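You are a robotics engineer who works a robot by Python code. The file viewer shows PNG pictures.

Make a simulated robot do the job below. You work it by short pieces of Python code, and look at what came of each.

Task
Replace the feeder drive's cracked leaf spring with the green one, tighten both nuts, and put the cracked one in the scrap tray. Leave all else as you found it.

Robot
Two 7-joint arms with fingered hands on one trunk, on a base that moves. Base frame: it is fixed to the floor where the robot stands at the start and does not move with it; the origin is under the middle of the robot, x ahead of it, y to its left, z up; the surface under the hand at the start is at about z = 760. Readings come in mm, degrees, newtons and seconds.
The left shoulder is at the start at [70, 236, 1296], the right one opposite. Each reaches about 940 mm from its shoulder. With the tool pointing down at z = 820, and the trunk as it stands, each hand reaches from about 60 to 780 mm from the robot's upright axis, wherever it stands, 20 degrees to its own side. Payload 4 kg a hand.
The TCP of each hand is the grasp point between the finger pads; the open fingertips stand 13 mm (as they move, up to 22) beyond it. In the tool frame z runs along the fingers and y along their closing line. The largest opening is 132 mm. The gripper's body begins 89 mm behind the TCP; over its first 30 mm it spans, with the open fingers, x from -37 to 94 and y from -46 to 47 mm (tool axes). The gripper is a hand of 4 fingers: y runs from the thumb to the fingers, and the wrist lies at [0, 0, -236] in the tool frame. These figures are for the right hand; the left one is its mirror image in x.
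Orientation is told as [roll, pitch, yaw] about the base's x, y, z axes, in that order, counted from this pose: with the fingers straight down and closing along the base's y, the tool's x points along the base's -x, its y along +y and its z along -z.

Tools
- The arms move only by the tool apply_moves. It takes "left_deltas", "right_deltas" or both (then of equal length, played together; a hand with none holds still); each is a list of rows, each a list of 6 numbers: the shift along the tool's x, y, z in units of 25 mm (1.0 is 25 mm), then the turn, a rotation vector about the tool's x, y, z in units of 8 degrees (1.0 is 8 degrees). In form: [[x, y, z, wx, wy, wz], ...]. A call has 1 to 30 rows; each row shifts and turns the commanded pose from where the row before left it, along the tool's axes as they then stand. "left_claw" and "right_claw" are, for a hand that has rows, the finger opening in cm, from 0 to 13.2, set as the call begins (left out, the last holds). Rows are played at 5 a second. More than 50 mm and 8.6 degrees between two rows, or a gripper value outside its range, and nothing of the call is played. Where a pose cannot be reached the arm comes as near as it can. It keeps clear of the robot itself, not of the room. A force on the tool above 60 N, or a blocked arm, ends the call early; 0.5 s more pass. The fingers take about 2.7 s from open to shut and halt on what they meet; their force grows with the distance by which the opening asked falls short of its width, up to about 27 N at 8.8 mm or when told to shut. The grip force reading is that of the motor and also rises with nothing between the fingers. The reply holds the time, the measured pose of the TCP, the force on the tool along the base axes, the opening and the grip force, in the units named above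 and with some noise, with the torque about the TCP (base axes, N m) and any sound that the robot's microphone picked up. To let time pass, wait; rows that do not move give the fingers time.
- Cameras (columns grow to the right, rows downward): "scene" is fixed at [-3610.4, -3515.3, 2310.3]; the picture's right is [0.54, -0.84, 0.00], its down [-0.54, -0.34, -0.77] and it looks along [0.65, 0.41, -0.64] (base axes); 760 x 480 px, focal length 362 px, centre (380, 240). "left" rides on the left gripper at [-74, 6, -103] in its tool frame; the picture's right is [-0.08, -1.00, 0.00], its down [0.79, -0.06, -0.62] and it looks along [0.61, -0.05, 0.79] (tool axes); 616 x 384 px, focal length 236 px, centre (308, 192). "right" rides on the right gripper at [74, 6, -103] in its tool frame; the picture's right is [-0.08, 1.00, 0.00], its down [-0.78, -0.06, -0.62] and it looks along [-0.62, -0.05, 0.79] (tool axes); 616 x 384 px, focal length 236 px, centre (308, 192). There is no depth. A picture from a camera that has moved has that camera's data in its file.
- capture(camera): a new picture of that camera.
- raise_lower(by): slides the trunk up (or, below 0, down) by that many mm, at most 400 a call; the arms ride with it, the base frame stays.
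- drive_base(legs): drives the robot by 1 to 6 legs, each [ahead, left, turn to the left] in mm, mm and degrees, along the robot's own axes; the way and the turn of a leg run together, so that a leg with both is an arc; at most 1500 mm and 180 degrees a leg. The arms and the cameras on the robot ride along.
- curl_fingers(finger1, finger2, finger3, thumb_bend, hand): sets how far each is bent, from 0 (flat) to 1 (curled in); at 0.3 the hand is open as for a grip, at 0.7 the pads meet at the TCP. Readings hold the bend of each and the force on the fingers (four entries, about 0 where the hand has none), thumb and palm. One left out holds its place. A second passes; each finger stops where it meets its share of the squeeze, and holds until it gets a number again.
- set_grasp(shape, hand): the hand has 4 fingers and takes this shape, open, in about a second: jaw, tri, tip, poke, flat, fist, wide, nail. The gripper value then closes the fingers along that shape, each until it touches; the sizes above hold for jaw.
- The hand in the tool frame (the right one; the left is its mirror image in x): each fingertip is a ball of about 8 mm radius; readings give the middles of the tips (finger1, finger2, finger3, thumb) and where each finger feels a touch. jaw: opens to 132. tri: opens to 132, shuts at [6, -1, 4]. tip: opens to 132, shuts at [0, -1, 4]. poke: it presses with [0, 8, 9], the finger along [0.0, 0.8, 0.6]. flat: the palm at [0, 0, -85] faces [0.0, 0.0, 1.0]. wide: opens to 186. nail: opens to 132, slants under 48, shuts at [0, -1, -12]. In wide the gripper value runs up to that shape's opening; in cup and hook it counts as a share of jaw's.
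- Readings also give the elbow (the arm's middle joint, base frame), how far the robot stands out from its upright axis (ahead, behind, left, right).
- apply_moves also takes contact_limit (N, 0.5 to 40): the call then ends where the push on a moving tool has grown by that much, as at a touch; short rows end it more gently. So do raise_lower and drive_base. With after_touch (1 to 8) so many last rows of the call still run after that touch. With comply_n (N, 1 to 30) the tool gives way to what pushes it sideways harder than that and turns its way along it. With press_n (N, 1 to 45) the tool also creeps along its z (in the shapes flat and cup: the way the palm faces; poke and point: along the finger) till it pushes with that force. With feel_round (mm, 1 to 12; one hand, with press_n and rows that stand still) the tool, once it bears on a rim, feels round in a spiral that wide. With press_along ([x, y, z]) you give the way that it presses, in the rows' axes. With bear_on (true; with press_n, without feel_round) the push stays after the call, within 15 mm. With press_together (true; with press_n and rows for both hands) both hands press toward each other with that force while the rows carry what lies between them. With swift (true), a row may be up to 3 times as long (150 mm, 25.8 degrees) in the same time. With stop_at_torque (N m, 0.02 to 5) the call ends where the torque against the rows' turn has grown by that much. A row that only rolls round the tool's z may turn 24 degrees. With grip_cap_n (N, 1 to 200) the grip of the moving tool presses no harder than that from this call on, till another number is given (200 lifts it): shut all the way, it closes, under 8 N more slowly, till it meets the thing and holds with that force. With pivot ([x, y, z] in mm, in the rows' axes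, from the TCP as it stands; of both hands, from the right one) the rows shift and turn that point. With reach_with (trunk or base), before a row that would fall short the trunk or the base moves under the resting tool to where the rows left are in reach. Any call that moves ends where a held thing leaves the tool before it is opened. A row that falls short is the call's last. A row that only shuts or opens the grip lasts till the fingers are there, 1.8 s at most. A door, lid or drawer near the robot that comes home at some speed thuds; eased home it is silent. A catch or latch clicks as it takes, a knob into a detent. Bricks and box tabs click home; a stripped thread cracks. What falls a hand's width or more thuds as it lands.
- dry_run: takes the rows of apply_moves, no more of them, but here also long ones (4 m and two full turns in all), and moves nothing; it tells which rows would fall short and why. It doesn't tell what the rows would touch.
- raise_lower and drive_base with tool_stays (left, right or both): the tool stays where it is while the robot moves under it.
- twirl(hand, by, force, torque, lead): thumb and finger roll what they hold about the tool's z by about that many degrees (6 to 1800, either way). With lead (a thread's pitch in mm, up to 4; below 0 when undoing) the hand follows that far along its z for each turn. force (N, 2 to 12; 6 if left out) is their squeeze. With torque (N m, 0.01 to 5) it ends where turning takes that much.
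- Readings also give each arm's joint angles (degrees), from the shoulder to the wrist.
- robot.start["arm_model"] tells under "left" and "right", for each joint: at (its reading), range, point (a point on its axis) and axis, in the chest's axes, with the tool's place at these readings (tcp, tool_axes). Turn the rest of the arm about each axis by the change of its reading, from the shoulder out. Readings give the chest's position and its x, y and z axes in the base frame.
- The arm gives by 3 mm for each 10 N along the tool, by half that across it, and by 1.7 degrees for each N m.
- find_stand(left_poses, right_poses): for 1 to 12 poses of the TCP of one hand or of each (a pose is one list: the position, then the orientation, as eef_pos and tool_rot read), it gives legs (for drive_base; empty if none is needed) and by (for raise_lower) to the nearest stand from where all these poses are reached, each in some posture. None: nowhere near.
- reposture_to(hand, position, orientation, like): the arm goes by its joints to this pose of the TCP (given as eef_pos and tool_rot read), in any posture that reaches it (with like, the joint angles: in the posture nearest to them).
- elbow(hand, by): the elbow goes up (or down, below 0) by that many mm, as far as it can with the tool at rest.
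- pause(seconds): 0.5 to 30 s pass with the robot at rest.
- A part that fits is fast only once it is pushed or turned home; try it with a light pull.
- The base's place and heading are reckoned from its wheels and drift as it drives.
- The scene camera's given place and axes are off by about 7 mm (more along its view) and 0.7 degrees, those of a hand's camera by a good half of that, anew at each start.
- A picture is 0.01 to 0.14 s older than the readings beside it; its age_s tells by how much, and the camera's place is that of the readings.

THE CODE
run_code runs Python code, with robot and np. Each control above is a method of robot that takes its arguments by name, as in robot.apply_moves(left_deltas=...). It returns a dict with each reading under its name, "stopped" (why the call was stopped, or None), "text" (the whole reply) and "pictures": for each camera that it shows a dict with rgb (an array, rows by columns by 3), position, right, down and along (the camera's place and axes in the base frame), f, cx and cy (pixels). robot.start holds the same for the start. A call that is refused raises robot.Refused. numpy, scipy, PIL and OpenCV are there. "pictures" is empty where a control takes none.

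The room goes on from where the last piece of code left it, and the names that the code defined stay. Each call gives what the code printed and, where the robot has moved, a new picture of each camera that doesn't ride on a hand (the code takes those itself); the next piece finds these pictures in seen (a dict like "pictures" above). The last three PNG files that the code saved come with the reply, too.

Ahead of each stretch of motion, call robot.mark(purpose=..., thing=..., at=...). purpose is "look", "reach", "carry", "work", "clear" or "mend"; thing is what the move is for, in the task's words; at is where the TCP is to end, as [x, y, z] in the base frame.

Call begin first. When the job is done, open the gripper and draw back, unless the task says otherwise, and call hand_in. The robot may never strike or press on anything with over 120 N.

Request:
begin()

```text
The code runs in /workdir/runs/start0.
time_s: 0.0
left_eef_pos: [486.3, 2.7, 1108.6]
left_tool_rot: [0.0, 0.1, -0.1]
left_contact_force: [-0.6, -0.3, -1.0]
left_moment: [-0.02, -0.03, -0.02]
left_finger_gap: 131.9
left_grip_force: 0.1
left_shape: jaw
left_bend: [0.3, 0.3, 0.3, 0.3]
left_finger forces: [0.0, 0.0, 0.0, 0.0, 0.0, 0.1]
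left_fingertips: [[-23.4, 74.1, 4.7], [0.2, 74.2, 5.3], [23.3, 74.3, 5.8], [-0.6, -76.2, 3.7]]
left_joint angles: [130.6, 7.5, -119.0, 101.9, -59.2, 34.7, -86.5]
left_elbow: [343.1, 255.5, 1511.4]
right_eef_pos: [400.6, -371.7, 1106.2]
right_tool_rot: [0.0, 0.0, 0.0]
right_contact_force: [0.2, -0.5, 0.7]
right_moment: [-0.02, 0.03, 0.01]
right_finger_gap: 131.9
right_grip_force: 0.1
right_shape: jaw
right_bend: [0.3, 0.3, 0.3, 0.3]
right_finger forces: [0.0, 0.0, 0.0, 0.0, 0.0, 0.1]
right_fingertips: [[23.0, 73.4, 5.3], [-0.2, 73.7, 4.6], [-23.5, 73.8, 5.0], [0.0, -74.0, 3.2]]
right_joint angles: [-15.5, 124.5, 20.4, 127.1, -69.8, 26.7, 52.9]
right_elbow: [153.4, -515.9, 1487.4]
trunk travel left (down, up): [-775.0, 165.0]
robot x, y, heading: [1.3, -1.5, 0.3]
stands out: [586.0, 288.0, 321.0, 603.0]
chest position: [3.1, -2.3, 1295.0]
chest axes: [[1.0, 0.0, -0.003], [0.0, 1.0, 0.0015], [0.003, -0.0015, 1.0]]
at 0 s; pictures: scene
```

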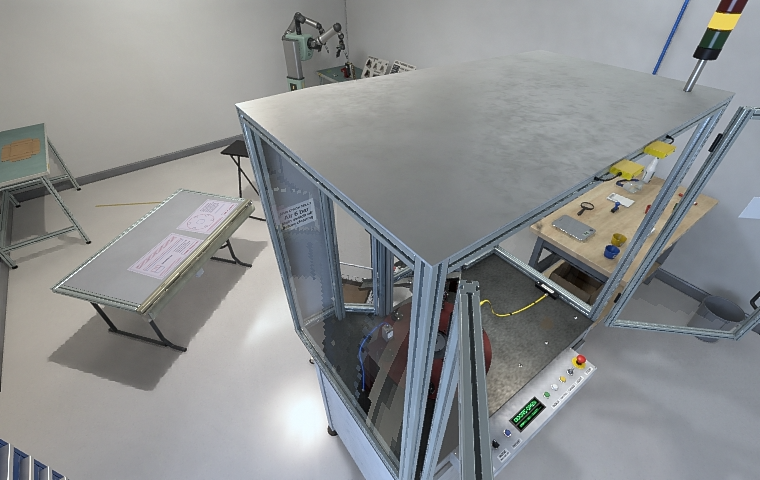

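```python
from PIL import Image
import json
def save(p,name,s=2):
    im=Image.fromarray(p['rgb']); im=im.resize((im.width*s,im.height*s),Image.LANCZOS); im.save(name)
L=robot.capture(camera='left'); R=robot.capture(camera='right')
print(L['text']); print(L.keys())
L0=L['pictures']['left']; R0=R['pictures']['right']
save(L0,'l.png'); save(R0,'r.png')
S=robot.start['pictures']['scene']
Image.fromarray(S['rgb'][0:120,260:440]).resize((1080,720),Image.LANCZOS).save('s.png')
for p in (L0,R0): print({k:v for k,v in p.items() if k!='rgb'})
print(robot.start['arm_model'])
```

```text
taken
dict_keys(['stopped', 'text', 'taken', 'pictures'])
{'position': array([ 559.9,    7.8, 1211.1]), 'right': array([ 7.840e-02, -9.969e-01, -4.000e-04]), 'down': array([-0.7847, -0.062 ,  0.6169]), 'along': array([-0.615 , -0.048 , -0.7871]), 'f': 236.2, 'cx': 308.0, 'cy': 192.0, 'age_s': 0.038}
{'position': array([ 326.9, -365.7, 1208.5]), 'right': array([7.81e-02, 9.97e-01, 5.00e-04]), 'down': array([ 0.7844, -0.0617,  0.6171]), 'along': array([ 0.6152, -0.0478, -0.7869]), 'f': 236.2, 'cx': 308.0, 'cy': 192.0, 'age_s': 0.04}
{'left': {'at': [130.61, 7.52, -119.02, 101.87, -59.2, 34.72, -86.48], 'range': [[-66.0, 170.0], [-23.0, 147.0], [-147.0, 147.0], [2.0, 144.0], [-84.0, 84.0], [-115.0, 115.0], [-172.0, 172.0]], 'point': [[66.1, 164.1, 0.2], [66.1, 237.4, 0.1], [144.3, 251.1, 67.6], [339.5, 255.9, 215.9], [432.6, 9.0, 116.7], [477.5, 6.1, 52.4], [477.8, 6.0, -2.6]], 'axis': [[0.0, -1.0, 0.0015], [-0.6532, 0.0011, 0.7572], [-0.7507, -0.1318, -0.6474], [0.5232, 0.4799, -0.7043], [-0.8176, 0.0494, -0.5737], [0.0613, 0.9981, -0.0014], [-0.0049, 0.0017, 1.0]], 'slides': [False, False, False, False, False, False, False], 'tcp': [478.7, 5.7, -183.9], 'tool_axes': [[-1.0, -0.0001, -0.0049], [-0.0001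, 1.0, -0.0017], [0.0049, -0.0017, -1.0]]}, 'right': {'at': [-15.49, 124.51, 20.4, 127.07, -69.76, 26.72, 52.93], 'range': [[-66.0, 170.0], [-23.0, 147.0], [-147.0, 147.0], [2.0, 144.0], [-84.0, 84.0], [-115.0, 115.0], [-172.0, 172.0]], 'point': [[66.1, -160.4, 0.7], [66.1, -233.6, 0.8], [81.7, -319.4, 57.9], [148.8, -513.4, 191.9], [364.9, -347.1, 120.2], [393.4, -368.5, 50.3], [393.7, -368.6, -4.7]], 'axis': [[0.0, -1.0, 0.0015], [-0.9645, 0.0004, 0.2642], [0.1497, -0.8233, 0.5476], [-0.1321, 0.5322, 0.8363], [0.7101, -0.5378, 0.4544], [0.6032, 0.7976, 0.0014], [0.0051, -0.0021, -1.0]], 'slides': [False, False, False, False, False, False, False], 'tcp': [394.6, -369.0, -186.0], 'tool_axes': [[-1.0, 0.0004, -0.0051], [0.0005, 1.0, -0.0021], [0.0051, -0.0021, -1.0]]}}
at 0 s; pictures: l.png, r.png, s.png
```

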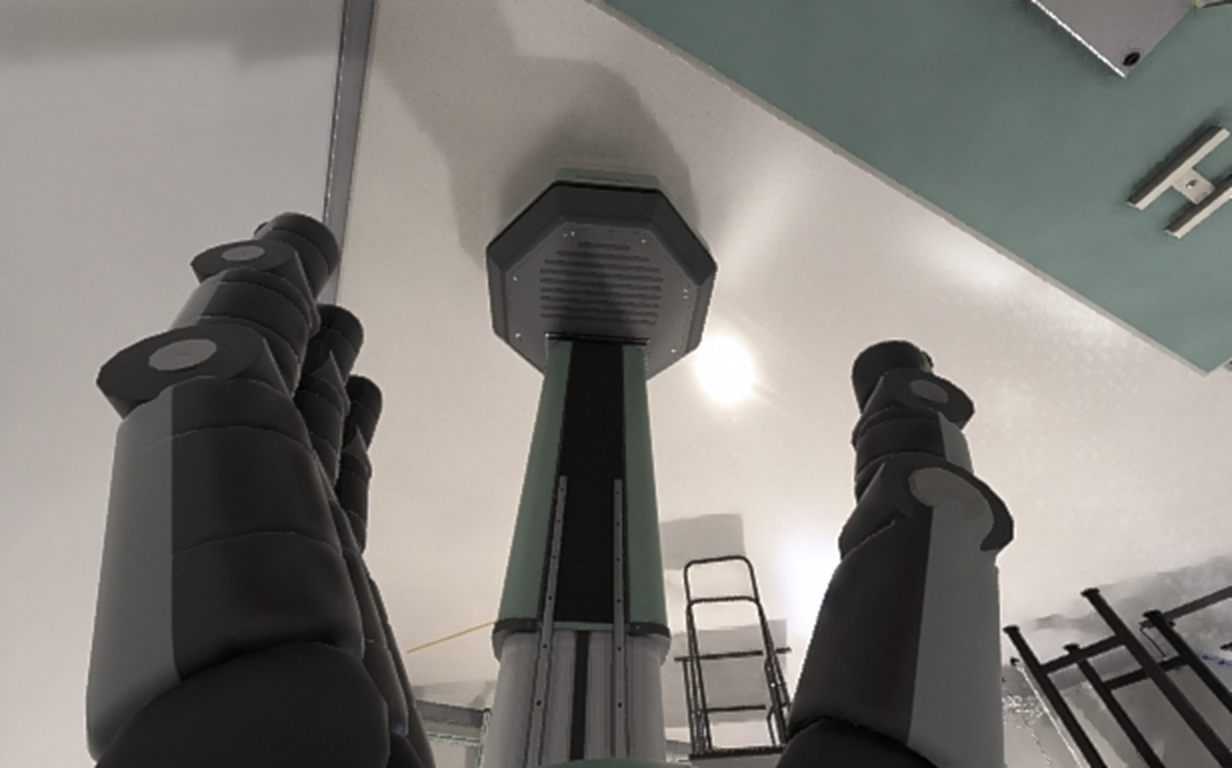

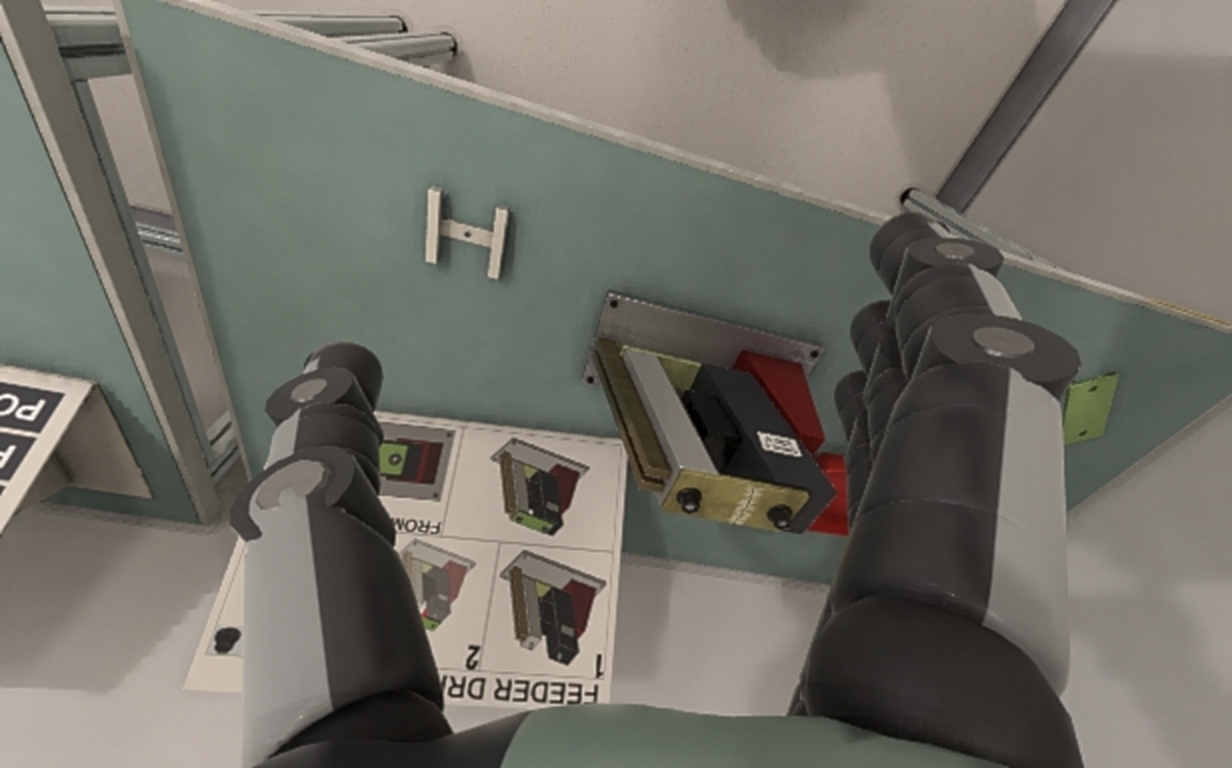

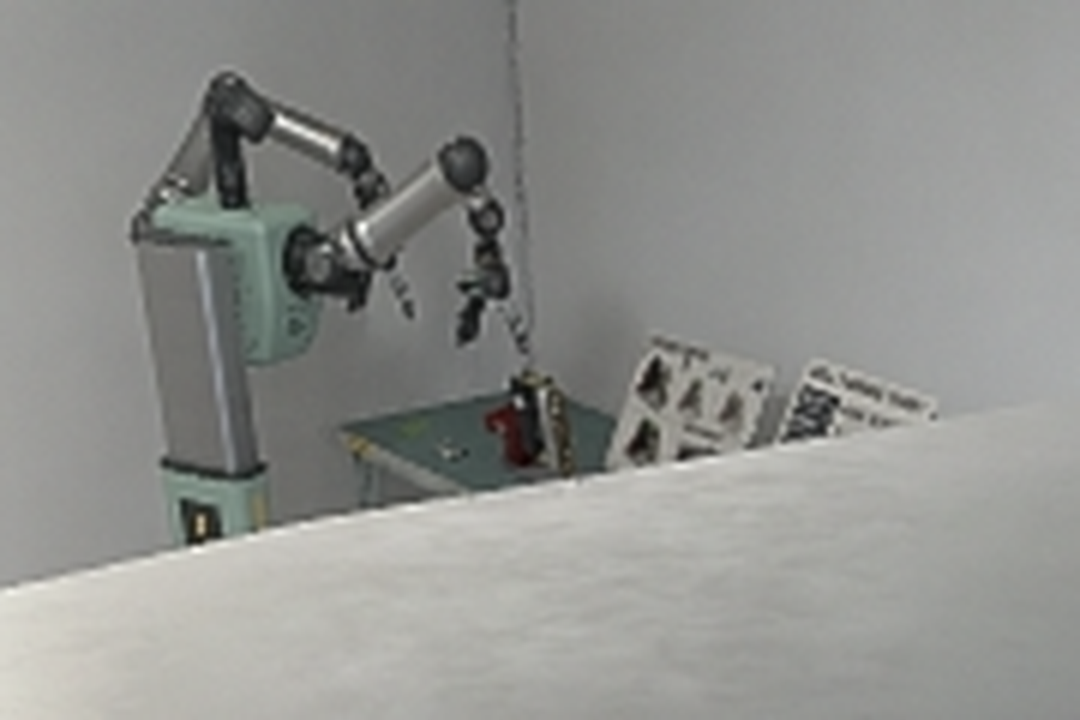

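```python
def crop(p,box,name,s=4,rot=False):
    x0,y0,x1,y1=box
    im=Image.fromarray(p['rgb'][y0:y1,x0:x1]); im=im.resize((im.width*s,im.height*s),Image.BICUBIC)
    if rot: im=im.rotate(180)
    im.save(name)
def avg(cam,n=6):
    ps=[robot.capture(camera=cam)['pictures'][cam] for i in range(n)]
    p=dict(ps[-1]); p['rgb']=np.clip(np.mean([q['rgb'].astype(float) for q in ps],0)+.5,0,255).astype(np.uint8)
    for k in ('position','right','down','along'): p[k]=np.mean([q[k] for q in ps],0)
    return p
R0=avg('right'); L0=avg('left')
crop(R0,(80,190,330,370),'a.png',5,True)
crop(R0,(280,130,440,280),'b.png',7,True)
crop(R0,(190,70,280,160),'c.png',8,True)
def ray(p,u,v):
    d=p['along']+p['right']*(u-p['cx'])/p['f']+p['down']*(v-p['cy'])/p['f']; return d/np.linalg.norm(d)
def onz(p,u,v,z):
    d=ray(p,u,v); return p['position']+d*(z-p['position'][2])/d[2]
def proj(p,X):
    d=np.array(X,float)-p['position']; a=d@p['along']
    return np.array([p['cx']+p['f']*(d@p['right'])/a, p['cy']+p['f']*(d@p['down'])/a])
def tri(obs):
    A=np.zeros((3,3));b=np.zeros(3)
    for p,u,v in obs:
        d=ray(p,u,v);M=np.eye(3)-np.outer(d,d);A+=M;b+=M@p['position']
    X=np.linalg.solve(A,b)
    return X,[ (proj(p,X)-[u,v]).round(1) for p,u,v in obs]
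np.set_printoptions(precision=2,suppress=True)
print(tri([(R0,467/2,234/2),(L0,1191/2,186/2)]))
print(tri([(R0,613/2,303/2),(L0,1131/2,60/2)]))
for n,(u,v) in dict(H=(467,234),p1=(610,291),p2=(823,346),p3=(585,381),g1=(1119,372),g2=(1103,435),e1=(200,10),e2=(1232,326),tray=(830,490)).items(): print(n,onz(R0,u/2,v/2,760))
```

```text
(array([ 479.57, -519.24,  765.83]), [array([ 0.2, -0.6]), array([ 1. , -0.4])])
(array([ 562.4 , -387.4 ,  772.27]), [array([-0.2,  0.4]), array([-0.8,  0.4])])
H [ 482.71 -522.05  760.  ]
p1 [ 553.91 -389.56  760.  ]
p2 [ 641.33 -154.39  760.  ]
p3 [ 670.05 -429.69  760.  ]
g1 [706.28 202.08 760.  ]
g2 [813.18 240.82 760.  ]
e1 [ 300.68 -673.95  760.  ]
e2 [649.86 289.79 760.  ]
tray [898.83 -95.85 760.  ]
at 0 s; pictures: a.png, b.png, c.png
```

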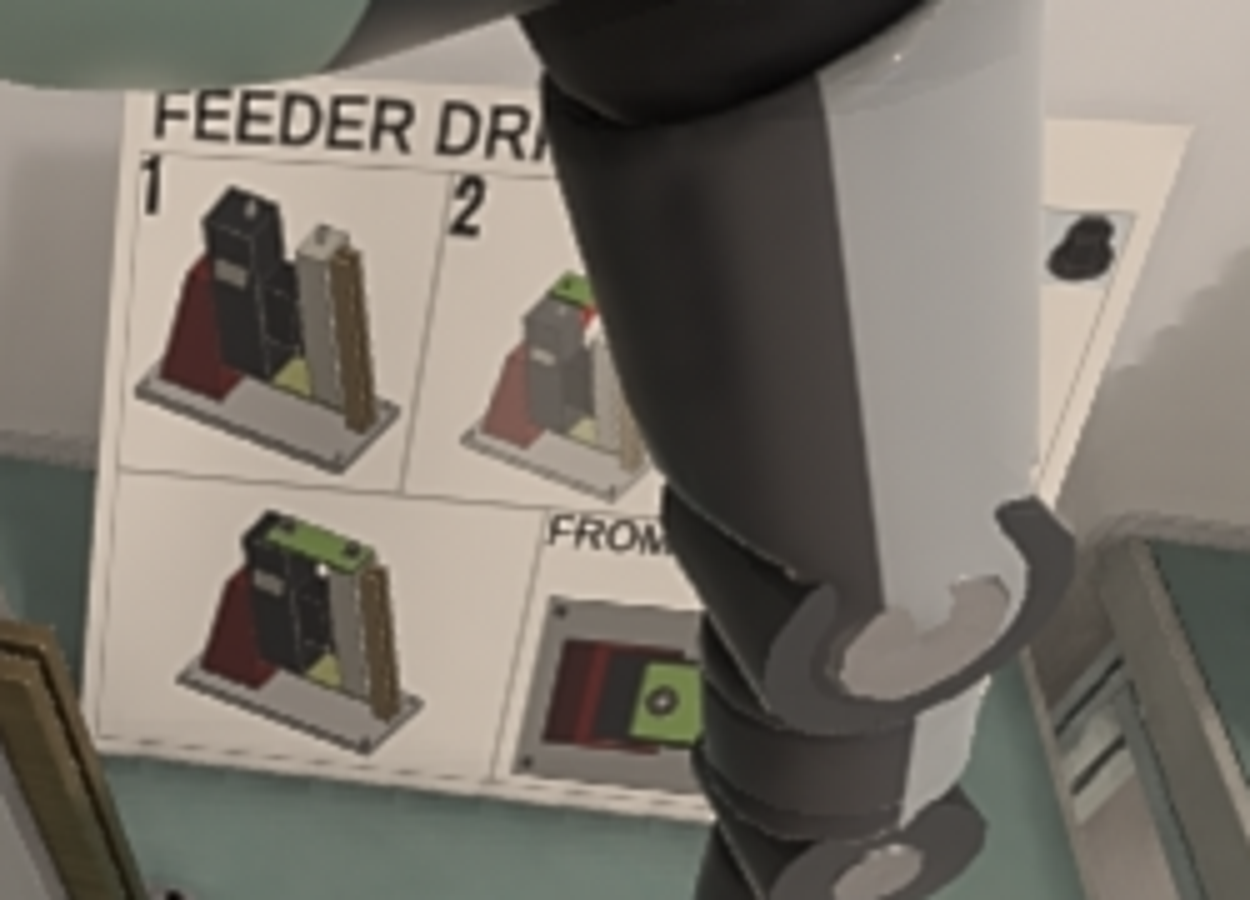

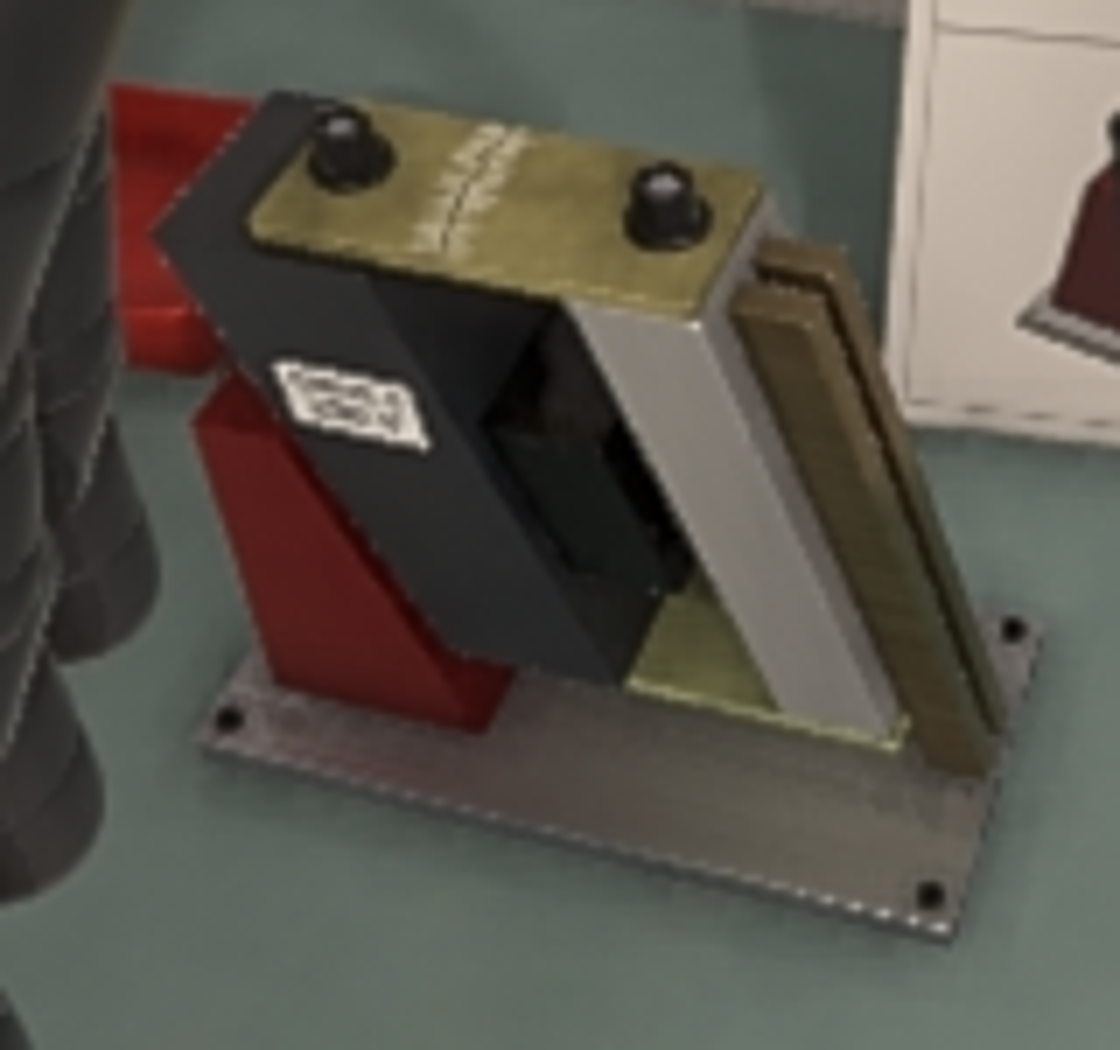

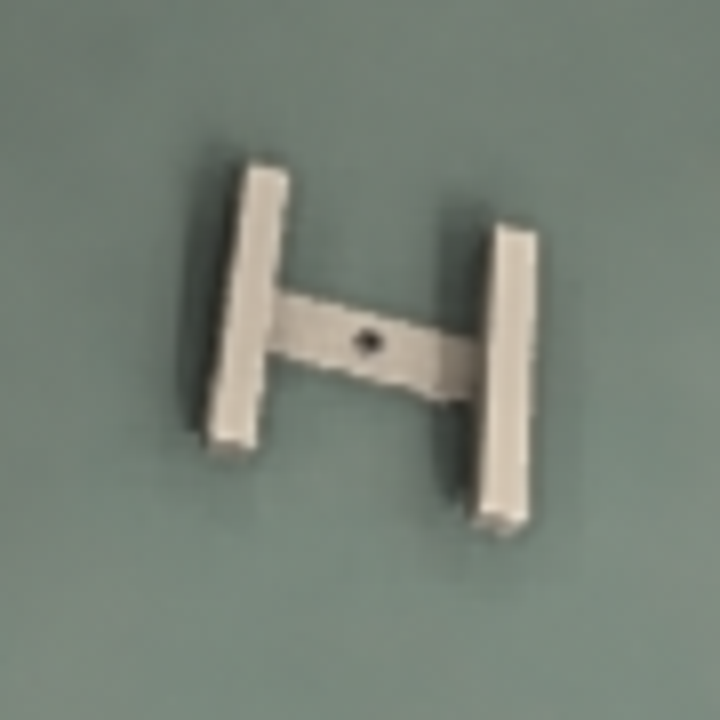

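```python
crop(R0,(500,150,616,260),'a.png',8,True)
crop(L0,(490,0,616,130),'b.png',8,False)
Sx=avg('scene',10)
crop(Sx,(310,45,430,95),'c.png',11)
print({k:v for k,v in Sx.items() if k!='rgb'})
```

```text
{'position': array([-3610.4, -3515.3,  2310.3]), 'right': array([ 0.54, -0.84,  0.  ]), 'down': array([-0.54, -0.34, -0.77]), 'along': array([ 0.65,  0.41, -0.64]), 'f': 361.5, 'cx': 380.0, 'cy': 240.0, 'age_s': 0.046}
at 0 s; pictures: a.png, b.png, c.png
```

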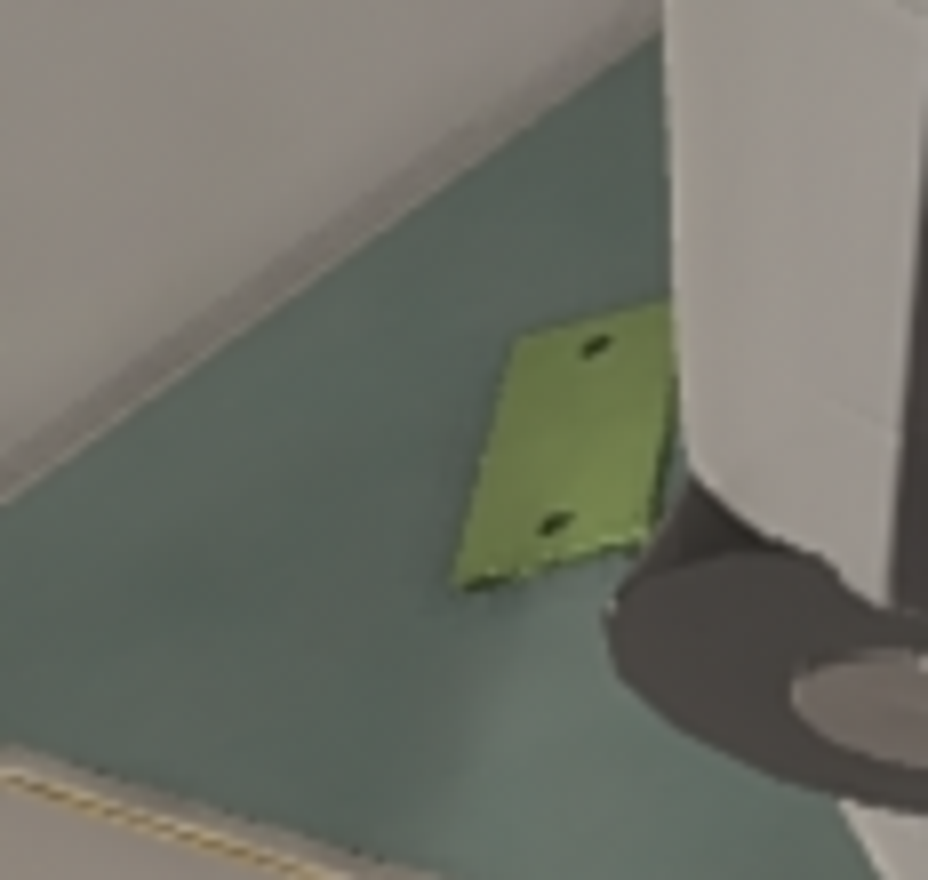

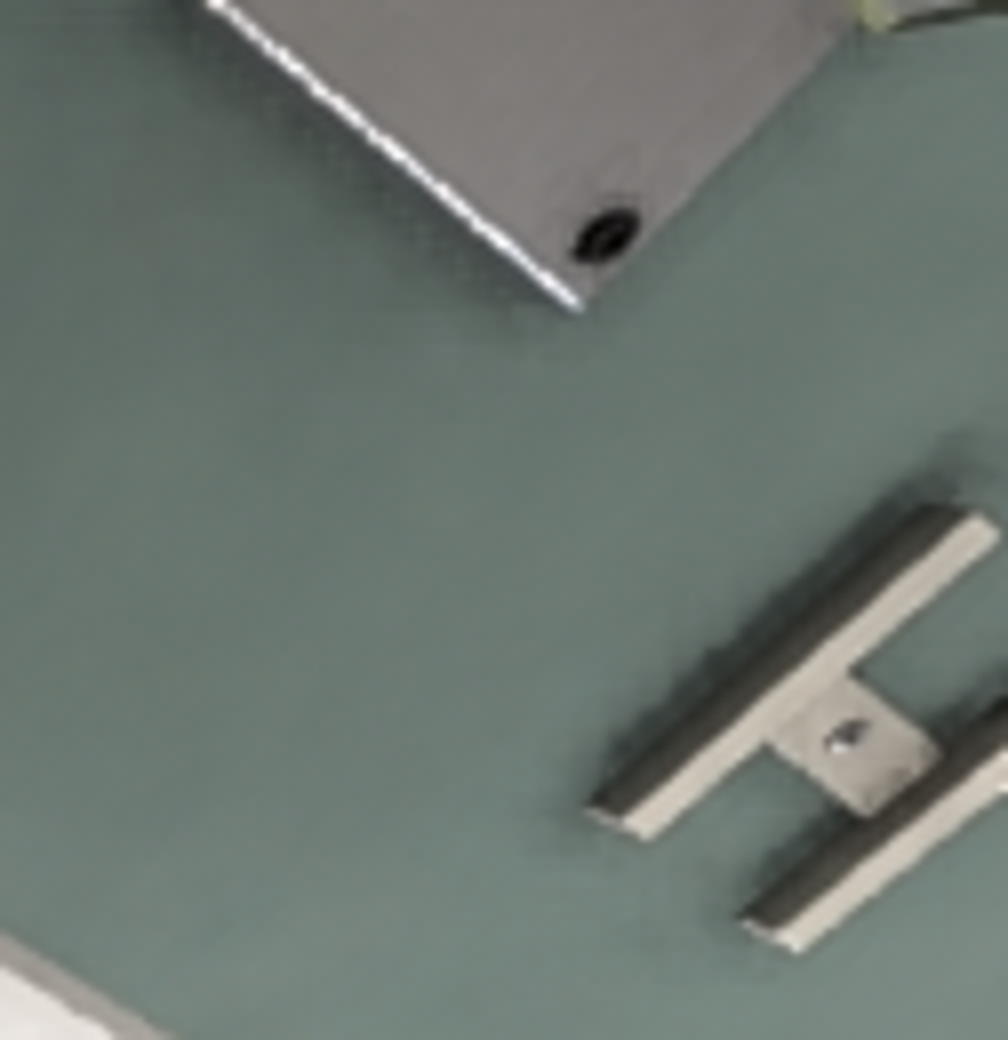

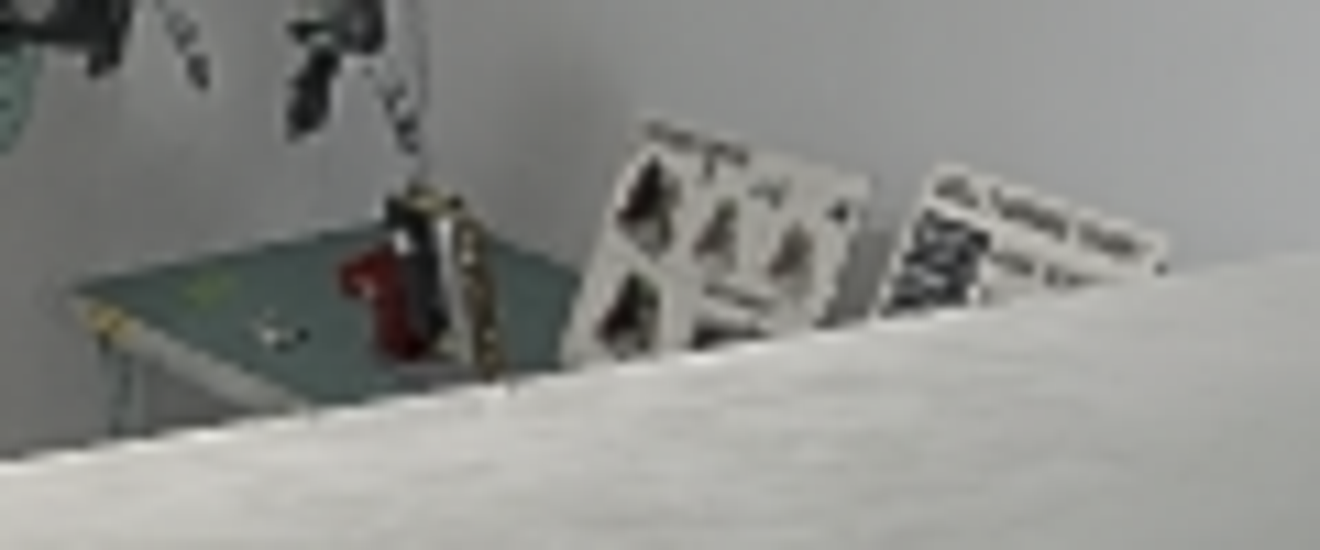

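```python
def sc(u,v): return (310+u/11,45+v/11)
print('green',onz(Sx,*sc(205,290),760), onz(R0,545,204,763))
print('thing',onz(Sx,*sc(275,330),770))
print('corner',onz(Sx,*sc(70,290),760))
G=onz(R0,545,204,763); off=proj(Sx,G)-np.array(sc(205,290)); print(off)
Sc=dict(Sx); Sc['cx']-=off[0]; Sc['cy']-=off[1]
print('thing',onz(Sc,*sc(275,330),770),'corner',onz(Sc,*sc(70,290),760),'tray',onz(Sc,*sc(365,275),780))
def bc(u,v): return (440-u/7,280-v/7)
print(tri([(R0,*bc(345,130)),(Sc,*sc(415,187))]))
print(tri([(R0,*bc(663,185)),(Sc,*sc(455,200))]))
for z in (920,940,960,980,1000):
    print(z,[onz(R0,*bc(*q),z) for q in [(248,228),(700,322),(765,185),(350,160),(667,215)]])
for q in [(228,718),(930,893),(1013,628)]: print(onz(R0,*bc(*q),772))
def gc(u,v): return (616-u/8,260-v/8)
for q in [(453,583),(517,340),(650,540),(555,522),(596,347)]: print(onz(R0,*gc(*q),763))
```

```text
green [959.2  336.59 760.  ] [759.64 194.5  763.  ]
thing [829.05 110.39 770.  ]
corner [857.83 495.4  760.  ]
[-0.97  4.42]
thing [646.35 -14.78 770.  ] corner [669.01 354.26 760.  ] tray [881.24  15.31 780.  ]
(array([ 652.8 , -256.66,  977.81]), [array([ 1.3, -2.6]), array([ 0.3, -0.2])])
(array([ 633.42, -330.05,  975.38]), [array([ 0.6, -1.4]), array([ 0.1, -0.1])])
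920 [array([ 700.49, -210.48,  920.  ]), array([ 652.96, -333.19,  920.  ]), array([ 708.12, -350.96,  920.  ]), array([ 728.69, -234.07,  920.  ]), array([ 697.09, -323.95,  920.  ])]
940 [array([ 674.59, -221.24,  940.  ]), array([ 630.36, -335.44,  940.  ]), array([ 681.7 , -351.98,  940.  ]), array([ 700.84, -243.19,  940.  ]), array([ 671.43, -326.84,  940.  ])]
960 [array([ 648.7, -232. ,  960. ]), array([ 607.75, -337.7 ,  960.  ]), array([ 655.27, -353.  ,  960.  ]), array([ 672.99, -252.32,  960.  ]), array([ 645.77, -329.74,  960.  ])]
980 [array([ 622.8 , -242.76,  980.  ]), array([ 585.15, -339.95,  980.  ]), array([ 628.84, -354.02,  980.  ]), array([ 645.13, -261.44,  980.  ]), array([ 620.1 , -332.63,  980.  ])]
1000 [array([ 596.9 , -253.52, 1000.  ]), array([ 562.55, -342.2 , 1000.  ]), array([ 602.41, -355.04, 1000.  ]), array([ 617.28, -270.57, 1000.  ]), array([ 594.44, -335.53, 1000.  ])]
[ 644.28 -166.87  772.  ]
[ 563.96 -385.84  772.  ]
[ 660.76 -421.42  772.  ]
[707.19 199.9  763.  ]
[809.9  236.43 763.  ]
[719.47 150.2  763.  ]
[728.96 182.43 763.  ]
[804.55 208.93 763.  ]
at 0 s; pictures: none, as the robot has not moved
```

```python
from scipy.spatial.transform import Rotation as Rot, Slerp
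def lineplane(p,a,b): 
    n=np.cross(ray(p,*a),ray(p,*b)); return n/np.linalg.norm(n)
ns=[lineplane(R0,bc(*a),bc(*b)) for a,b in [((700,322),(880,740)),((560,298),(780,705)),((155,235),(450,652)),((365,275),(620,685)),((845,262),(1003,715))]]
U=np.array([np.cos(np.radians(-20.1)),np.sin(np.radians(-20.1)),0]); V=np.array([-U[1],U[0],0]); Z=np.array([0,0,1.])
ax=np.linalg.svd(np.array(ns))[2][-1]; ax*=np.sign(ax[2]); print(ax,ax@U,ax@V)
for n in ns:
    d=np.cross(n,U); d/=np.linalg.norm(d); d*=np.sign(d[2]); print(np.degrees(np.arctan2(d@V,d[2])))
n=lineplane(R0,bc(248,228),bc(700,322)); d=np.cross(n,U); d/=np.linalg.norm(d); print(d, np.degrees(np.arctan2(d[2],d@V)))
print('wall',onz(L0,345/2,100/2,0),onz(L0,330/2,250/2,0))
RB=np.diag([-1.,1,-1])
def Rm(rpy): return Rot.from_euler('xyz',rpy,degrees=True).as_matrix()@RB
def rpy(R): return Rot.from_matrix(R@RB).as_euler('xyz',degrees=True)
AM=robot.start['arm_model']
def fk(h,q):
    m=AM[h]; R=np.eye(3); t=np.zeros(3)
    for i in range(7):
        Ri=Rot.from_rotvec(np.array(m['axis'][i])*np.radians(q[i]-m['at'][i])).as_matrix(); p=np.array(m['point'][i])
        t=t+R@(p-Ri@p); R=R@Ri
    return R@np.array(m['tcp'])+t, R@np.array(m['tool_axes']).T
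from scipy.optimize import least_squares
def ik(h,P,R,q0=None,w=1.0):
    m=AM[h]; rg=np.array(m['range']); mid=rg.mean(1); hw=(rg[:,1]-rg[:,0])/2
    q0=np.array(m['at'] if q0 is None else q0,float)
    def f(q):
        p,Rr=fk(h,q); return np.r_[(p-P),Rot.from_matrix(Rr@R.T).as_rotvec()*300,w*((q-mid)/hw)**3]
    s=least_squares(f,np.clip(q0,rg[:,0]+1,rg[:,1]-1),bounds=(rg[:,0],rg[:,1]))
    return s.x, np.linalg.norm(s.fun[:6]), np.min(np.minimum(s.x-rg[:,0],rg[:,1]-s.x))
print({k:v for k,v in robot.start.items() if k not in('pictures','arm_model','text')}.keys())
```

```text
[0.08 0.24 0.97] -0.0104292439819339 0.2506635254686959
14.248817499802838
16.247763330800296
14.57489907005036
15.323759063837567
14.788905279811043
[-0.34 -0.94 -0.02] -178.9405339993666
wall [363.   594.82   0.  ] [  6.03 729.45   0.  ]
dict_keys(['stopped', 'time_s', 'left_eef_pos', 'left_tool_rot', 'left_contact_force', 'left_moment', 'left_finger_gap', 'left_grip_force', 'left_shape', 'left_bend', 'left_finger forces', 'left_fingertips', 'left_joint angles', 'left_elbow', 'right_eef_pos', 'right_tool_rot', 'right_contact_force', 'right_moment', 'right_finger_gap', 'right_grip_force', 'right_shape', 'right_bend', 'right_finger forces', 'right_fingertips', 'right_joint angles', 'right_elbow', 'trunk travel left (down, up)', 'robot x, y, heading', 'stands out', 'chest position', 'chest axes'])
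at 0 s; pictures: none, as the robot has not moved
```

```python
def B(u,v,z): return U*u+V*v+Z*z
print('base front',onz(L0,305,86,100),onz(L0,305,86,200))
def elbowpos(h,q):
    m=AM[h]; R=np.eye(3); t=np.zeros(3)
    for i in range(3):
        Ri=Rot.from_rotvec(np.array(m['axis'][i])*np.radians(q[i]-m['at'][i])).as_matrix(); p=np.array(m['point'][i])
        t=t+R@(p-Ri@p); R=R@Ri
    return R@np.array(m['point'][3])+t
for su,sv in [(150,80),(170,110),(170,160)]:
    print('stand',su,sv)
    for h,n,(u,v,z),yaw in [('right','nutR',(708,-100,975),0),('right','nutR',(708,-100,975),45),('right','nutL',(708,-20,975),0),('right','rest',(612,207,780),0),('right','rest',(612,207,780),45),
        ('left','spr',(708,-60,965),90),('left','spr',(708,-60,965),-90),('left','tray',(854,257,790),90),('left','tray',(854,257,790),-90),('left','green',(654,446,765),39),('left','green',(654,446,765),-141)]:
        best=None
        q,e,mg=ik(h,np.array([u-su,v-sv,z-1295.]),Rm([0,0,yaw]))
        print(h,n,yaw,q.round(0),round(e,1),round(mg),(elbowpos(h,q)+[su,sv,1295]).round(0))
```

```text
base front [284.36  -0.05 100.  ] [309.16   0.66 200.  ]
stand 150 80
right nutR 0 [-66. 147.  53. 101. -60.  15.  66.] 26.8 0 [ 502. -322. 1404.]
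right nutR 45 [-66. 147.  53. 101. -60.  15.  21.] 26.8 0 [ 502. -322. 1404.]
right nutL 0 [-66. 147.  57. 107. -57.  12.  73.] 70.3 0 [ 502. -321. 1406.]
right rest 0 [-66. 147.  43. 126. -28.  -3.  83.] 279.4 0 [ 502. -325. 1399.]
right rest 45 [-66. 147.  43. 126. -28.  -3.  38.] 279.4 0 [ 502. -325. 1399.]
left spr 90 [ 103.  -23. -124.   51.  -65.   33.  -12.] 0.0 0 [ 523.  160. 1348.]
left spr -90 [ 113.  -23. -138.   64.  -40.   41. -172.] 8.9 0 [ 512.  163. 1395.]
left tray 90 [  77.   -4. -147.   18.  -48.   44.  -43.] 9.2 0 [ 547.  274. 1192.]
left tray -90 [  98.    3. -147.   72.  -37.   12. -172.] 154.9 0 [ 564.  318. 1317.]
left green 39 [  73.   52. -105.   84.  -61.   -7. -110.] 0.0 23 [ 443.  571. 1217.]
left green -141 [  86.   13. -147.  129.  -84.  -54. -172.] 266.7 0 [ 556.  378. 1249.]
stand 170 110
right nutR 0 [-66. 147.  52. 101. -62.  15.  65.] 2.9 0 [ 522. -292. 1403.]
right nutR 45 [-66. 147.  52. 101. -62.  15.  20.] 2.9 0 [ 522. -292. 1403.]
right nutL 0 [-66. 147.  56. 107. -59.  12.  72.] 45.5 0 [ 522. -291. 1405.]
right rest 0 [-66. 147.  41. 127. -29.  -4.  83.] 256.3 0 [ 522. -295. 1399.]
right rest 45 [-66. 147.  41. 127. -29.  -4.  38.] 256.3 0 [ 522. -295. 1399.]
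left spr 90 [  94.  -23. -104.   44.  -80.   14.  -22.] 7.2 0 [ 544.  184. 1310.]
left spr -90 [ 112.  -23. -132.   66.  -45.   37. -172.] 18.4 0 [ 532.  190. 1393.]
left tray 90 [  79.   -5. -146.   25.  -48.   41.  -38.] 0.0 1 [ 570.  299. 1207.]
left tray -90 [  98.    1. -147.   73.  -37.   12. -172.] 136.1 0 [ 584.  336. 1320.]
left green 39 [  72.   52. -105.   90.  -62.  -11. -104.] 0.0 22 [ 462.  601. 1215.]
left green -141 [  86.   11. -147.  130.  -84.  -54. -172.] 246.3 0 [ 578.  396. 1245.]
stand 170 160
right nutR 0 [-60. 145.  41. 101. -56.  19.  61.] 0.0 2 [ 505. -254. 1425.]
right nutR 45 [-60. 145.  41. 101. -56.  19.  17.] 0.0 2 [ 505. -254. 1425.]
right nutL 0 [-66. 147.  54. 103. -61.  14.  68.] 18.1 0 [ 522. -241. 1404.]
right rest 0 [-66. 147.  39. 126. -29.  -4.  81.] 223.1 0 [ 522. -246. 1397.]
right rest 45 [-66. 147.  39. 126. -29.  -4.  36.] 223.1 0 [ 522. -246. 1397.]
left spr 90 [  92.  -23. -100.   47.  -79.    9.  -19.] 36.9 0 [ 544.  233. 1304.]
left spr -90 [ 110.  -23. -127.   65.  -47.   32. -172.] 46.7 0 [ 534.  239. 1383.]
left tray 90 [  77.  -11. -147.   19.  -50.   42.  -37.] 5.3 0 [ 559.  313. 1194.]
left tray -90 [  97.   -3. -147.   70.  -35.   16. -172.] 121.0 0 [ 583.  362. 1314.]
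left green 39 [  74.   46. -107.   92.  -62.  -12.  -97.] 0.0 22 [ 485.  627. 1214.]
left green -141 [  85.    7. -147.  130.  -83.  -54. -172.] 233.1 0 [ 580.  421. 1242.]
at 0 s; pictures: none, as the robot has not moved
```

```python
QL=np.array(AM['left']['at']); 
QRm=np.array([100,10,119,80,59,35,60.])
def ikm(h,P,R):
    seeds=[QL,np.array([80,30,-100,80,-60,0,-60.])] if h=='left' else [QRm,np.array([100,10,119,80,59,35,-60.]),np.array([100,10,119,80,59,35,150.]),np.array(AM['right']['at'])]
    rs=[ik(h,P,R,s) for s in seeds]
    return max(rs,key=lambda r:r[2]-r[1]*5)
def evalstand(su,sv,hd,dz,verbose=False):
    Rh=Rot.from_euler('z',-hd,degrees=True).as_matrix(); out=[]
    for h,n,(u,v,z),yaw in [('right','nutR',(708,-100,975),0),('right','nutL',(708,-20,975),0),('right','nutLup',(708,-20,1040),0),
        ('left','spr',(708,-60,965),90),('left','sprup',(708,-60,1030),90),('left','tray',(854,257,790),70),('left','green',(654,446,765),39),('left','thing',(612,207,775),39)]:
        q,e,mg=ikm(h,Rh@np.array([u-su,v-sv,z-1295.-dz]),Rm([0,0,yaw-hd]))
        out.append(mg-e)
        if verbose: print(h,n,yaw,q.round(0),round(e,1),round(mg),(Rh.T@elbowpos(h,q)+[su,sv,1295+dz]).round(0))
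    return out
import time;t=time.time()
for st in [(170,20,0,0),(170,20,0,-100),(170,-20,10,0),(170,-20,10,-100),(180,40,-10,-100)]:
    print(st); evalstand(*st,True)
print(time.time()-t)
```

```text
(170, 20, 0, 0)
right nutR 0 [-66. 147.  57. 108. -59.  12.  73.] 51.2 0 [ 522. -381. 1406.]
right nutL 0 [100. -23. 147.  37.  80.  50. 172.] 96.9 0 [ 562.  -94. 1330.]
right nutLup 0 [-66. 147.  69. 110. -65.  14.  79.] 86.0 0 [ 521. -378. 1412.]
left spr 90 [ 105.   -9. -119.   72.  -65.   24.   -8.] 0.0 14 [ 567.  177. 1371.]
left sprup 90 [ 114.   -9. -120.   75.  -64.   32.   -5.] 0.0 14 [ 551.  177. 1422.]
left tray 70 [  79.    5. -137.   26.  -54.   35.  -72.] 0.0 10 [ 574.  264. 1208.]
left green 39 [  70.   59. -102.   83.  -60.   -7. -117.] 0.0 24 [ 428.  539. 1220.]
left thing 39 [  77.   37. -112.  102.  -63.  -16.  -78.] 0.0 21 [ 523.  441. 1218.]
(170, 20, 0, -100)
right nutR 0 [-66. 147.  73. 104. -77.  18.  71.] 34.1 0 [ 521. -377. 1314.]
right nutL 0 [-66. 147.  75. 109. -70.  16.  78.] 82.2 0 [ 520. -377. 1314.]
right nutLup 0 [-66. 147.  84. 106. -80.  20.  76.] 81.7 0 [ 519. -376. 1319.]
left spr 90 [ 119.   -9. -120.   75.  -63.   37.   -5.] 0.0 14 [ 539.  176. 1347.]
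left sprup 90 [ 127.  -10. -122.   74.  -63.   46.   -6.] 0.0 13 [ 514.  171. 1388.]
left tray 70 [  91.   13. -123.   42.  -67.   24.  -76.] 0.0 17 [ 580.  312. 1184.]
left green 39 [  90.   64. -112.   95.  -68.   -2. -110.] 0.0 16 [ 417.  556. 1184.]
left thing 39 [  96.   37. -119.  114.  -65.   -5.  -67.] 0.0 19 [ 529.  447. 1211.]
(170, -20, 10, 0)
right nutR 0 [-66. 147.  55. 107. -62.  13.  81.] 13.6 0 [ 586. -354. 1405.]
right nutL 0 [-66. 147.  58. 110. -58.  11.  86.] 64.0 0 [ 586. -353. 1406.]
right nutLup 0 [-66. 147.  69. 108. -69.  15.  85.] 50.3 0 [ 585. -351. 1411.]
left spr 90 [ 104.  -17. -118.   65.  -66.   26.  -16.] 0.0 6 [ 529.  154. 1362.]
left sprup 90 [ 114.  -17. -119.   68.  -64.   35.  -13.] 0.0 6 [ 514.  153. 1414.]
left tray 70 [  77.   -6. -147.   18.  -47.   43.  -70.] 23.3 0 [ 527.  230. 1193.]
left green 39 [  76.   44. -109.   69.  -60.    0. -124.] 0.0 24 [ 413.  486. 1220.]
left thing 39 [  79.   28. -113.   94.  -62.  -11.  -86.] 0.0 22 [ 477.  416. 1221.]
(170, -20, 10, -100)
right nutR 0 [-62. 147.  67. 104. -78.  21.  79.] 0.0 0 [ 577. -353. 1330.]
right nutL 0 [-66. 147.  74. 107. -75.  17.  84.] 46.7 0 [ 584. -350. 1314.]
right nutLup 0 [-65. 147.  82. 104. -84.  21.  82.] 47.5 0 [ 580. -350. 1324.]
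left spr 90 [ 119.  -17. -120.   68.  -63.   40.  -12.] 0.0 6 [ 502.  150. 1339.]
left sprup 90 [ 128.  -18. -122.   68.  -61.   50.  -12.] 0.0 5 [ 477.  141. 1380.]
left tray 70 [  87.   -6. -147.   22.  -56.   49.  -75.] 6.4 0 [ 540.  232. 1153.]
left green 39 [  92.   48. -116.   82.  -66.    5. -117.] 0.0 18 [ 401.  506. 1191.]
left thing 39 [  96.   29. -119.  106.  -64.   -1.  -76.] 0.0 20 [ 481.  423. 1215.]
(180, 40, -10, -100)
right nutR 0 [-66. 147.  74. 108. -70.  17.  67.] 80.5 0 [ 456. -412. 1314.]
right nutL 0 [104. -23. 147.  28.  84.  48. 171.] 117.0 0 [ 544. -139. 1250.]
right nutLup 0 [-66. 147.  84. 111. -72.  19.  73.] 124.9 0 [ 454. -411. 1319.]
left spr 90 [ 121.    2. -121.   87.  -63.   32.    4.] 0.0 21 [ 587.  197. 1359.]
left sprup 90 [ 129.    2. -122.   85.  -63.   41.    3.] 0.0 21 [ 560.  197. 1400.]
left tray 70 [  94.   34. -119.   66.  -67.   14.  -67.] 0.0 17 [ 615.  379. 1202.]
left green 39 [  77.   81.  -97.  105.  -71.   -7. -108.] 0.0 13 [ 425.  581. 1172.]
left thing 39 [  95.   50. -119.  123.  -67.  -10.  -61.] 0.0 17 [ 572.  462. 1201.]
8.926507711410522
at 0 s; pictures: none, as the robot has not moved
```

```python
def ikm(h,P,R):
    seeds=[QL,np.array([80,30,-100,80,-60,0,-60.])] if h=='left' else [QL,np.array([100,10,-119,80,-59,35,60.]),np.array(AM['right']['at'])]
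    rs=[ik(h,P,R,s) for s in seeds]
    return max(rs,key=lambda r:r[2]-r[1]*5)
for st in [(170,20,0,0),(170,40,0,-50),(170,60,0,-50),(150,60,0,-100)]:
    print(st); evalstand(*st,True)
for yaw in (0,45,90,-45):
  for u,v,z in [(612,207,775),(600,100,775),(629,-325,780)]:
    q,e,mg=ikm('right',np.array([u-170,v-60,z-1245.]),Rm([0,0,yaw])); print(yaw,u,v,q.round(0),round(e,1),round(mg))
```

```text
(170, 20, 0, 0)
right nutR 0 [ 110.   22. -122.   97.  -64.   16.   73.] 0.0 20 [ 554. -317. 1395.]
right nutL 0 [ 109.   10. -120.   90.  -63.   19.   80.] 0.0 21 [ 569. -249. 1395.]
right nutLup 0 [ 118.   10. -121.   92.  -63.   27.   81.] 0.0 21 [ 550. -248. 1445.]
left spr 90 [ 105.   -9. -119.   72.  -65.   24.   -8.] 0.0 14 [ 567.  177. 1371.]
left sprup 90 [ 114.   -9. -120.   75.  -64.   32.   -5.] 0.0 14 [ 551.  177. 1422.]
left tray 70 [  79.    5. -137.   26.  -54.   35.  -72.] 0.0 10 [ 574.  264. 1208.]
left green 39 [  70.   59. -102.   83.  -60.   -7. -117.] 0.0 24 [ 428.  539. 1220.]
left thing 39 [  77.   37. -112.  102.  -63.  -16.  -78.] 0.0 21 [ 523.  441. 1218.]
(170, 40, 0, -50)
right nutR 0 [ 117.   24. -123.   99.  -65.   21.   72.] 0.0 19 [ 534. -311. 1383.]
right nutL 0 [ 116.   13. -121.   94.  -63.   24.   79.] 0.0 21 [ 552. -246. 1385.]
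right nutLup 0 [ 125.   12. -122.   94.  -64.   32.   79.] 0.0 20 [ 528. -242. 1430.]
left spr 90 [ 112.  -12. -120.   70.  -64.   32.   -6.] 0.0 11 [ 551.  177. 1356.]
left sprup 90 [ 121.  -13. -121.   71.  -63.   40.   -5.] 0.0 10 [ 530.  175. 1402.]
left tray 70 [  84.    8. -124.   33.  -64.   25.  -77.] 0.0 20 [ 580.  299. 1194.]
left green 39 [  80.   60. -107.   91.  -65.   -5. -110.] 0.0 19 [ 430.  564. 1203.]
left thing 39 [  87.   34. -117.  108.  -64.  -10.  -69.] 0.0 20 [ 539.  448. 1216.]
(170, 60, 0, -50)
right nutR 0 [ 118.   27. -124.  100.  -66.   21.   70.] 0.0 18 [ 529. -307. 1381.]
right nutL 0 [ 117.   16. -122.   95.  -64.   23.   78.] 0.0 20 [ 548. -243. 1385.]
right nutLup 0 [ 125.   15. -123.   95.  -64.   32.   78.] 0.0 20 [ 525. -238. 1430.]
left spr 90 [ 111.  -16. -120.   66.  -64.   33.   -6.] 0.0 7 [ 546.  177. 1351.]
left sprup 90 [ 120.  -16. -122.   67.  -63.   42.   -5.] 0.0 7 [ 525.  175. 1397.]
left tray 70 [  84.    6. -125.   33.  -64.   26.  -75.] 0.0 20 [ 581.  306. 1194.]
left green 39 [  81.   59. -108.   93.  -65.   -6. -107.] 0.0 19 [ 438.  578. 1203.]
left thing 39 [  87.   31. -117.  107.  -63.  -10.  -67.] 0.0 21 [ 549.  450. 1217.]
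(150, 60, 0, -100)
right nutR 0 [ 124.   24. -126.   95.  -66.   29.   67.] 0.0 18 [ 499. -291. 1363.]
right nutL 0 [ 122.   14. -124.   91.  -64.   31.   75.] 0.0 20 [ 516. -229. 1366.]
right nutLup 0 [ 130.   12. -126.   89.  -65.   40.   73.] 0.0 19 [ 490. -220. 1406.]
left spr 90 [ 117.  -18. -125.   61.  -63.   44.   -8.] 0.0 5 [ 509.  163. 1329.]
left sprup 90 [ 126.  -20. -128.   60.  -60.   54.   -7.] 0.0 3 [ 484.  157. 1369.]
left tray 70 [  90.    2. -137.   31.  -61.   38.  -71.] 0.0 10 [ 564.  290. 1174.]
left green 39 [  92.   57. -114.   94.  -67.   -1. -105.] 0.0 17 [ 428.  575. 1188.]
left thing 39 [  96.   30. -119.  108.  -64.   -3.  -65.] 0.0 20 [ 531.  446. 1215.]
0 612 207 [  82.  -16. -112.   68.  -69.    1.   86.] 0.0 7
0 600 100 [  87.    1. -116.   92.  -64.   -4.   90.] 0.0 20
0 629 -325 [  81.   63. -107.  100.  -66.   -8.   36.] 0.0 18
45 612 207 [  83.  -16. -113.   68.  -68.    1.   41.] 0.0 7
45 600 100 [  87.    1. -116.   92.  -64.   -3.   45.] 0.0 20
45 629 -325 [  81.   63. -107.  100.  -66.   -8.   -9.] 0.0 18
90 612 207 [  83.  -16. -113.   68.  -68.    1.   -4.] 0.0 7
90 600 100 [  87.    1. -116.   92.  -64.   -3.    0.] 0.0 20
90 629 -325 [  81.   63. -107.  100.  -66.   -8.  -54.] 0.0 18
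-45 612 207 [  81.  -15. -110.   67.  -70.   -1.  129.] 0.0 8
-45 600 100 [  85.    2. -114.   91.  -66.   -5.  134.] 0.0 18
-45 629 -325 [  81.   63. -107.  100.  -66.   -8.   81.] 0.0 18
at 0 s; pictures: none, as the robot has not moved
```

```python
last=robot.start
tgt=B(170,25,0)
cur=np.array(last['robot x, y, heading']); th=-20.1-cur[2]
d=tgt[:2]-cur[:2]; a=np.radians(-(cur[2]+th/2)); d2=np.array([[np.cos(a),-np.sin(a)],[np.sin(a),np.cos(a)]])@d/np.sinc(np.radians(th/2)/np.pi)
print(d2,th)
robot.mark(purpose='reach',thing='feeder drive',at=list(map(float,B(570,-347,1106))))
last=robot.drive_base(legs=[[float(d2[0]),float(d2[1]),float(th)]])
print(last['text'])
R1=avg('right'); L1=avg('left')
crop(R1,(0,0,616,384),'r.png',2,True); crop(L1,(0,0,616,384),'l.png',2)
```

```text
[171.1   -4.27] -20.400000000000002
time_s: 2.1
left_eef_pos: [620.8, -194.0, 1106.9]
left_tool_rot: [0.2, 0.3, -19.5]
left_contact_force: [-0.1, 0.0, -0.1]
left_moment: [-0.01, -0.03, -0.03]
left_finger_gap: 131.9
left_grip_force: 0.0
left_shape: jaw
left_bend: [0.3, 0.3, 0.3, 0.3]
left_finger forces: [0.0, 0.0, 0.0, 0.1, 0.0, 0.0]
left_fingertips: [[-23.4, 74.1, 4.7], [0.2, 74.2, 5.3], [23.3, 74.3, 5.8], [-0.6, -76.2, 3.7]]
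left_joint angles: [130.5, 7.3, -119.1, 101.6, -59.2, 34.9, -86.6]
left_elbow: [567.8, 90.7, 1511.9]
right_eef_pos: [416.4, -518.3, 1105.0]
right_tool_rot: [0.1, 0.2, -19.5]
right_contact_force: [0.1, 0.5, -0.2]
right_moment: [-0.02, 0.02, 0.02]
right_finger_gap: 131.9
right_grip_force: 0.1
right_shape: jaw
right_bend: [0.3, 0.3, 0.3, 0.3]
right_finger forces: [0.0, 0.0, 0.1, 0.0, 0.0, 0.0]
right_fingertips: [[23.0, 73.4, 5.3], [-0.2, 73.7, 4.6], [-23.5, 73.8, 5.0], [0.0, -74.0, 3.2]]
right_joint angles: [-15.6, 124.6, 20.4, 126.9, -69.7, 26.8, 52.9]
right_elbow: [132.0, -570.1, 1485.6]
trunk travel left (down, up): [-775.0, 165.0]
robot x, y, heading: [160.7, -33.9, -19.5]
stands out: [588.0, 288.0, 319.0, 603.0]
chest position: [167.0, -36.9, 1295.3]
chest axes: [[0.9424, -0.3345, -0.0045], [0.3345, 0.9424, 0.002], [0.0036, -0.0034, 1.0]]
at 2 s; pictures: scene, r.png, l.png
```

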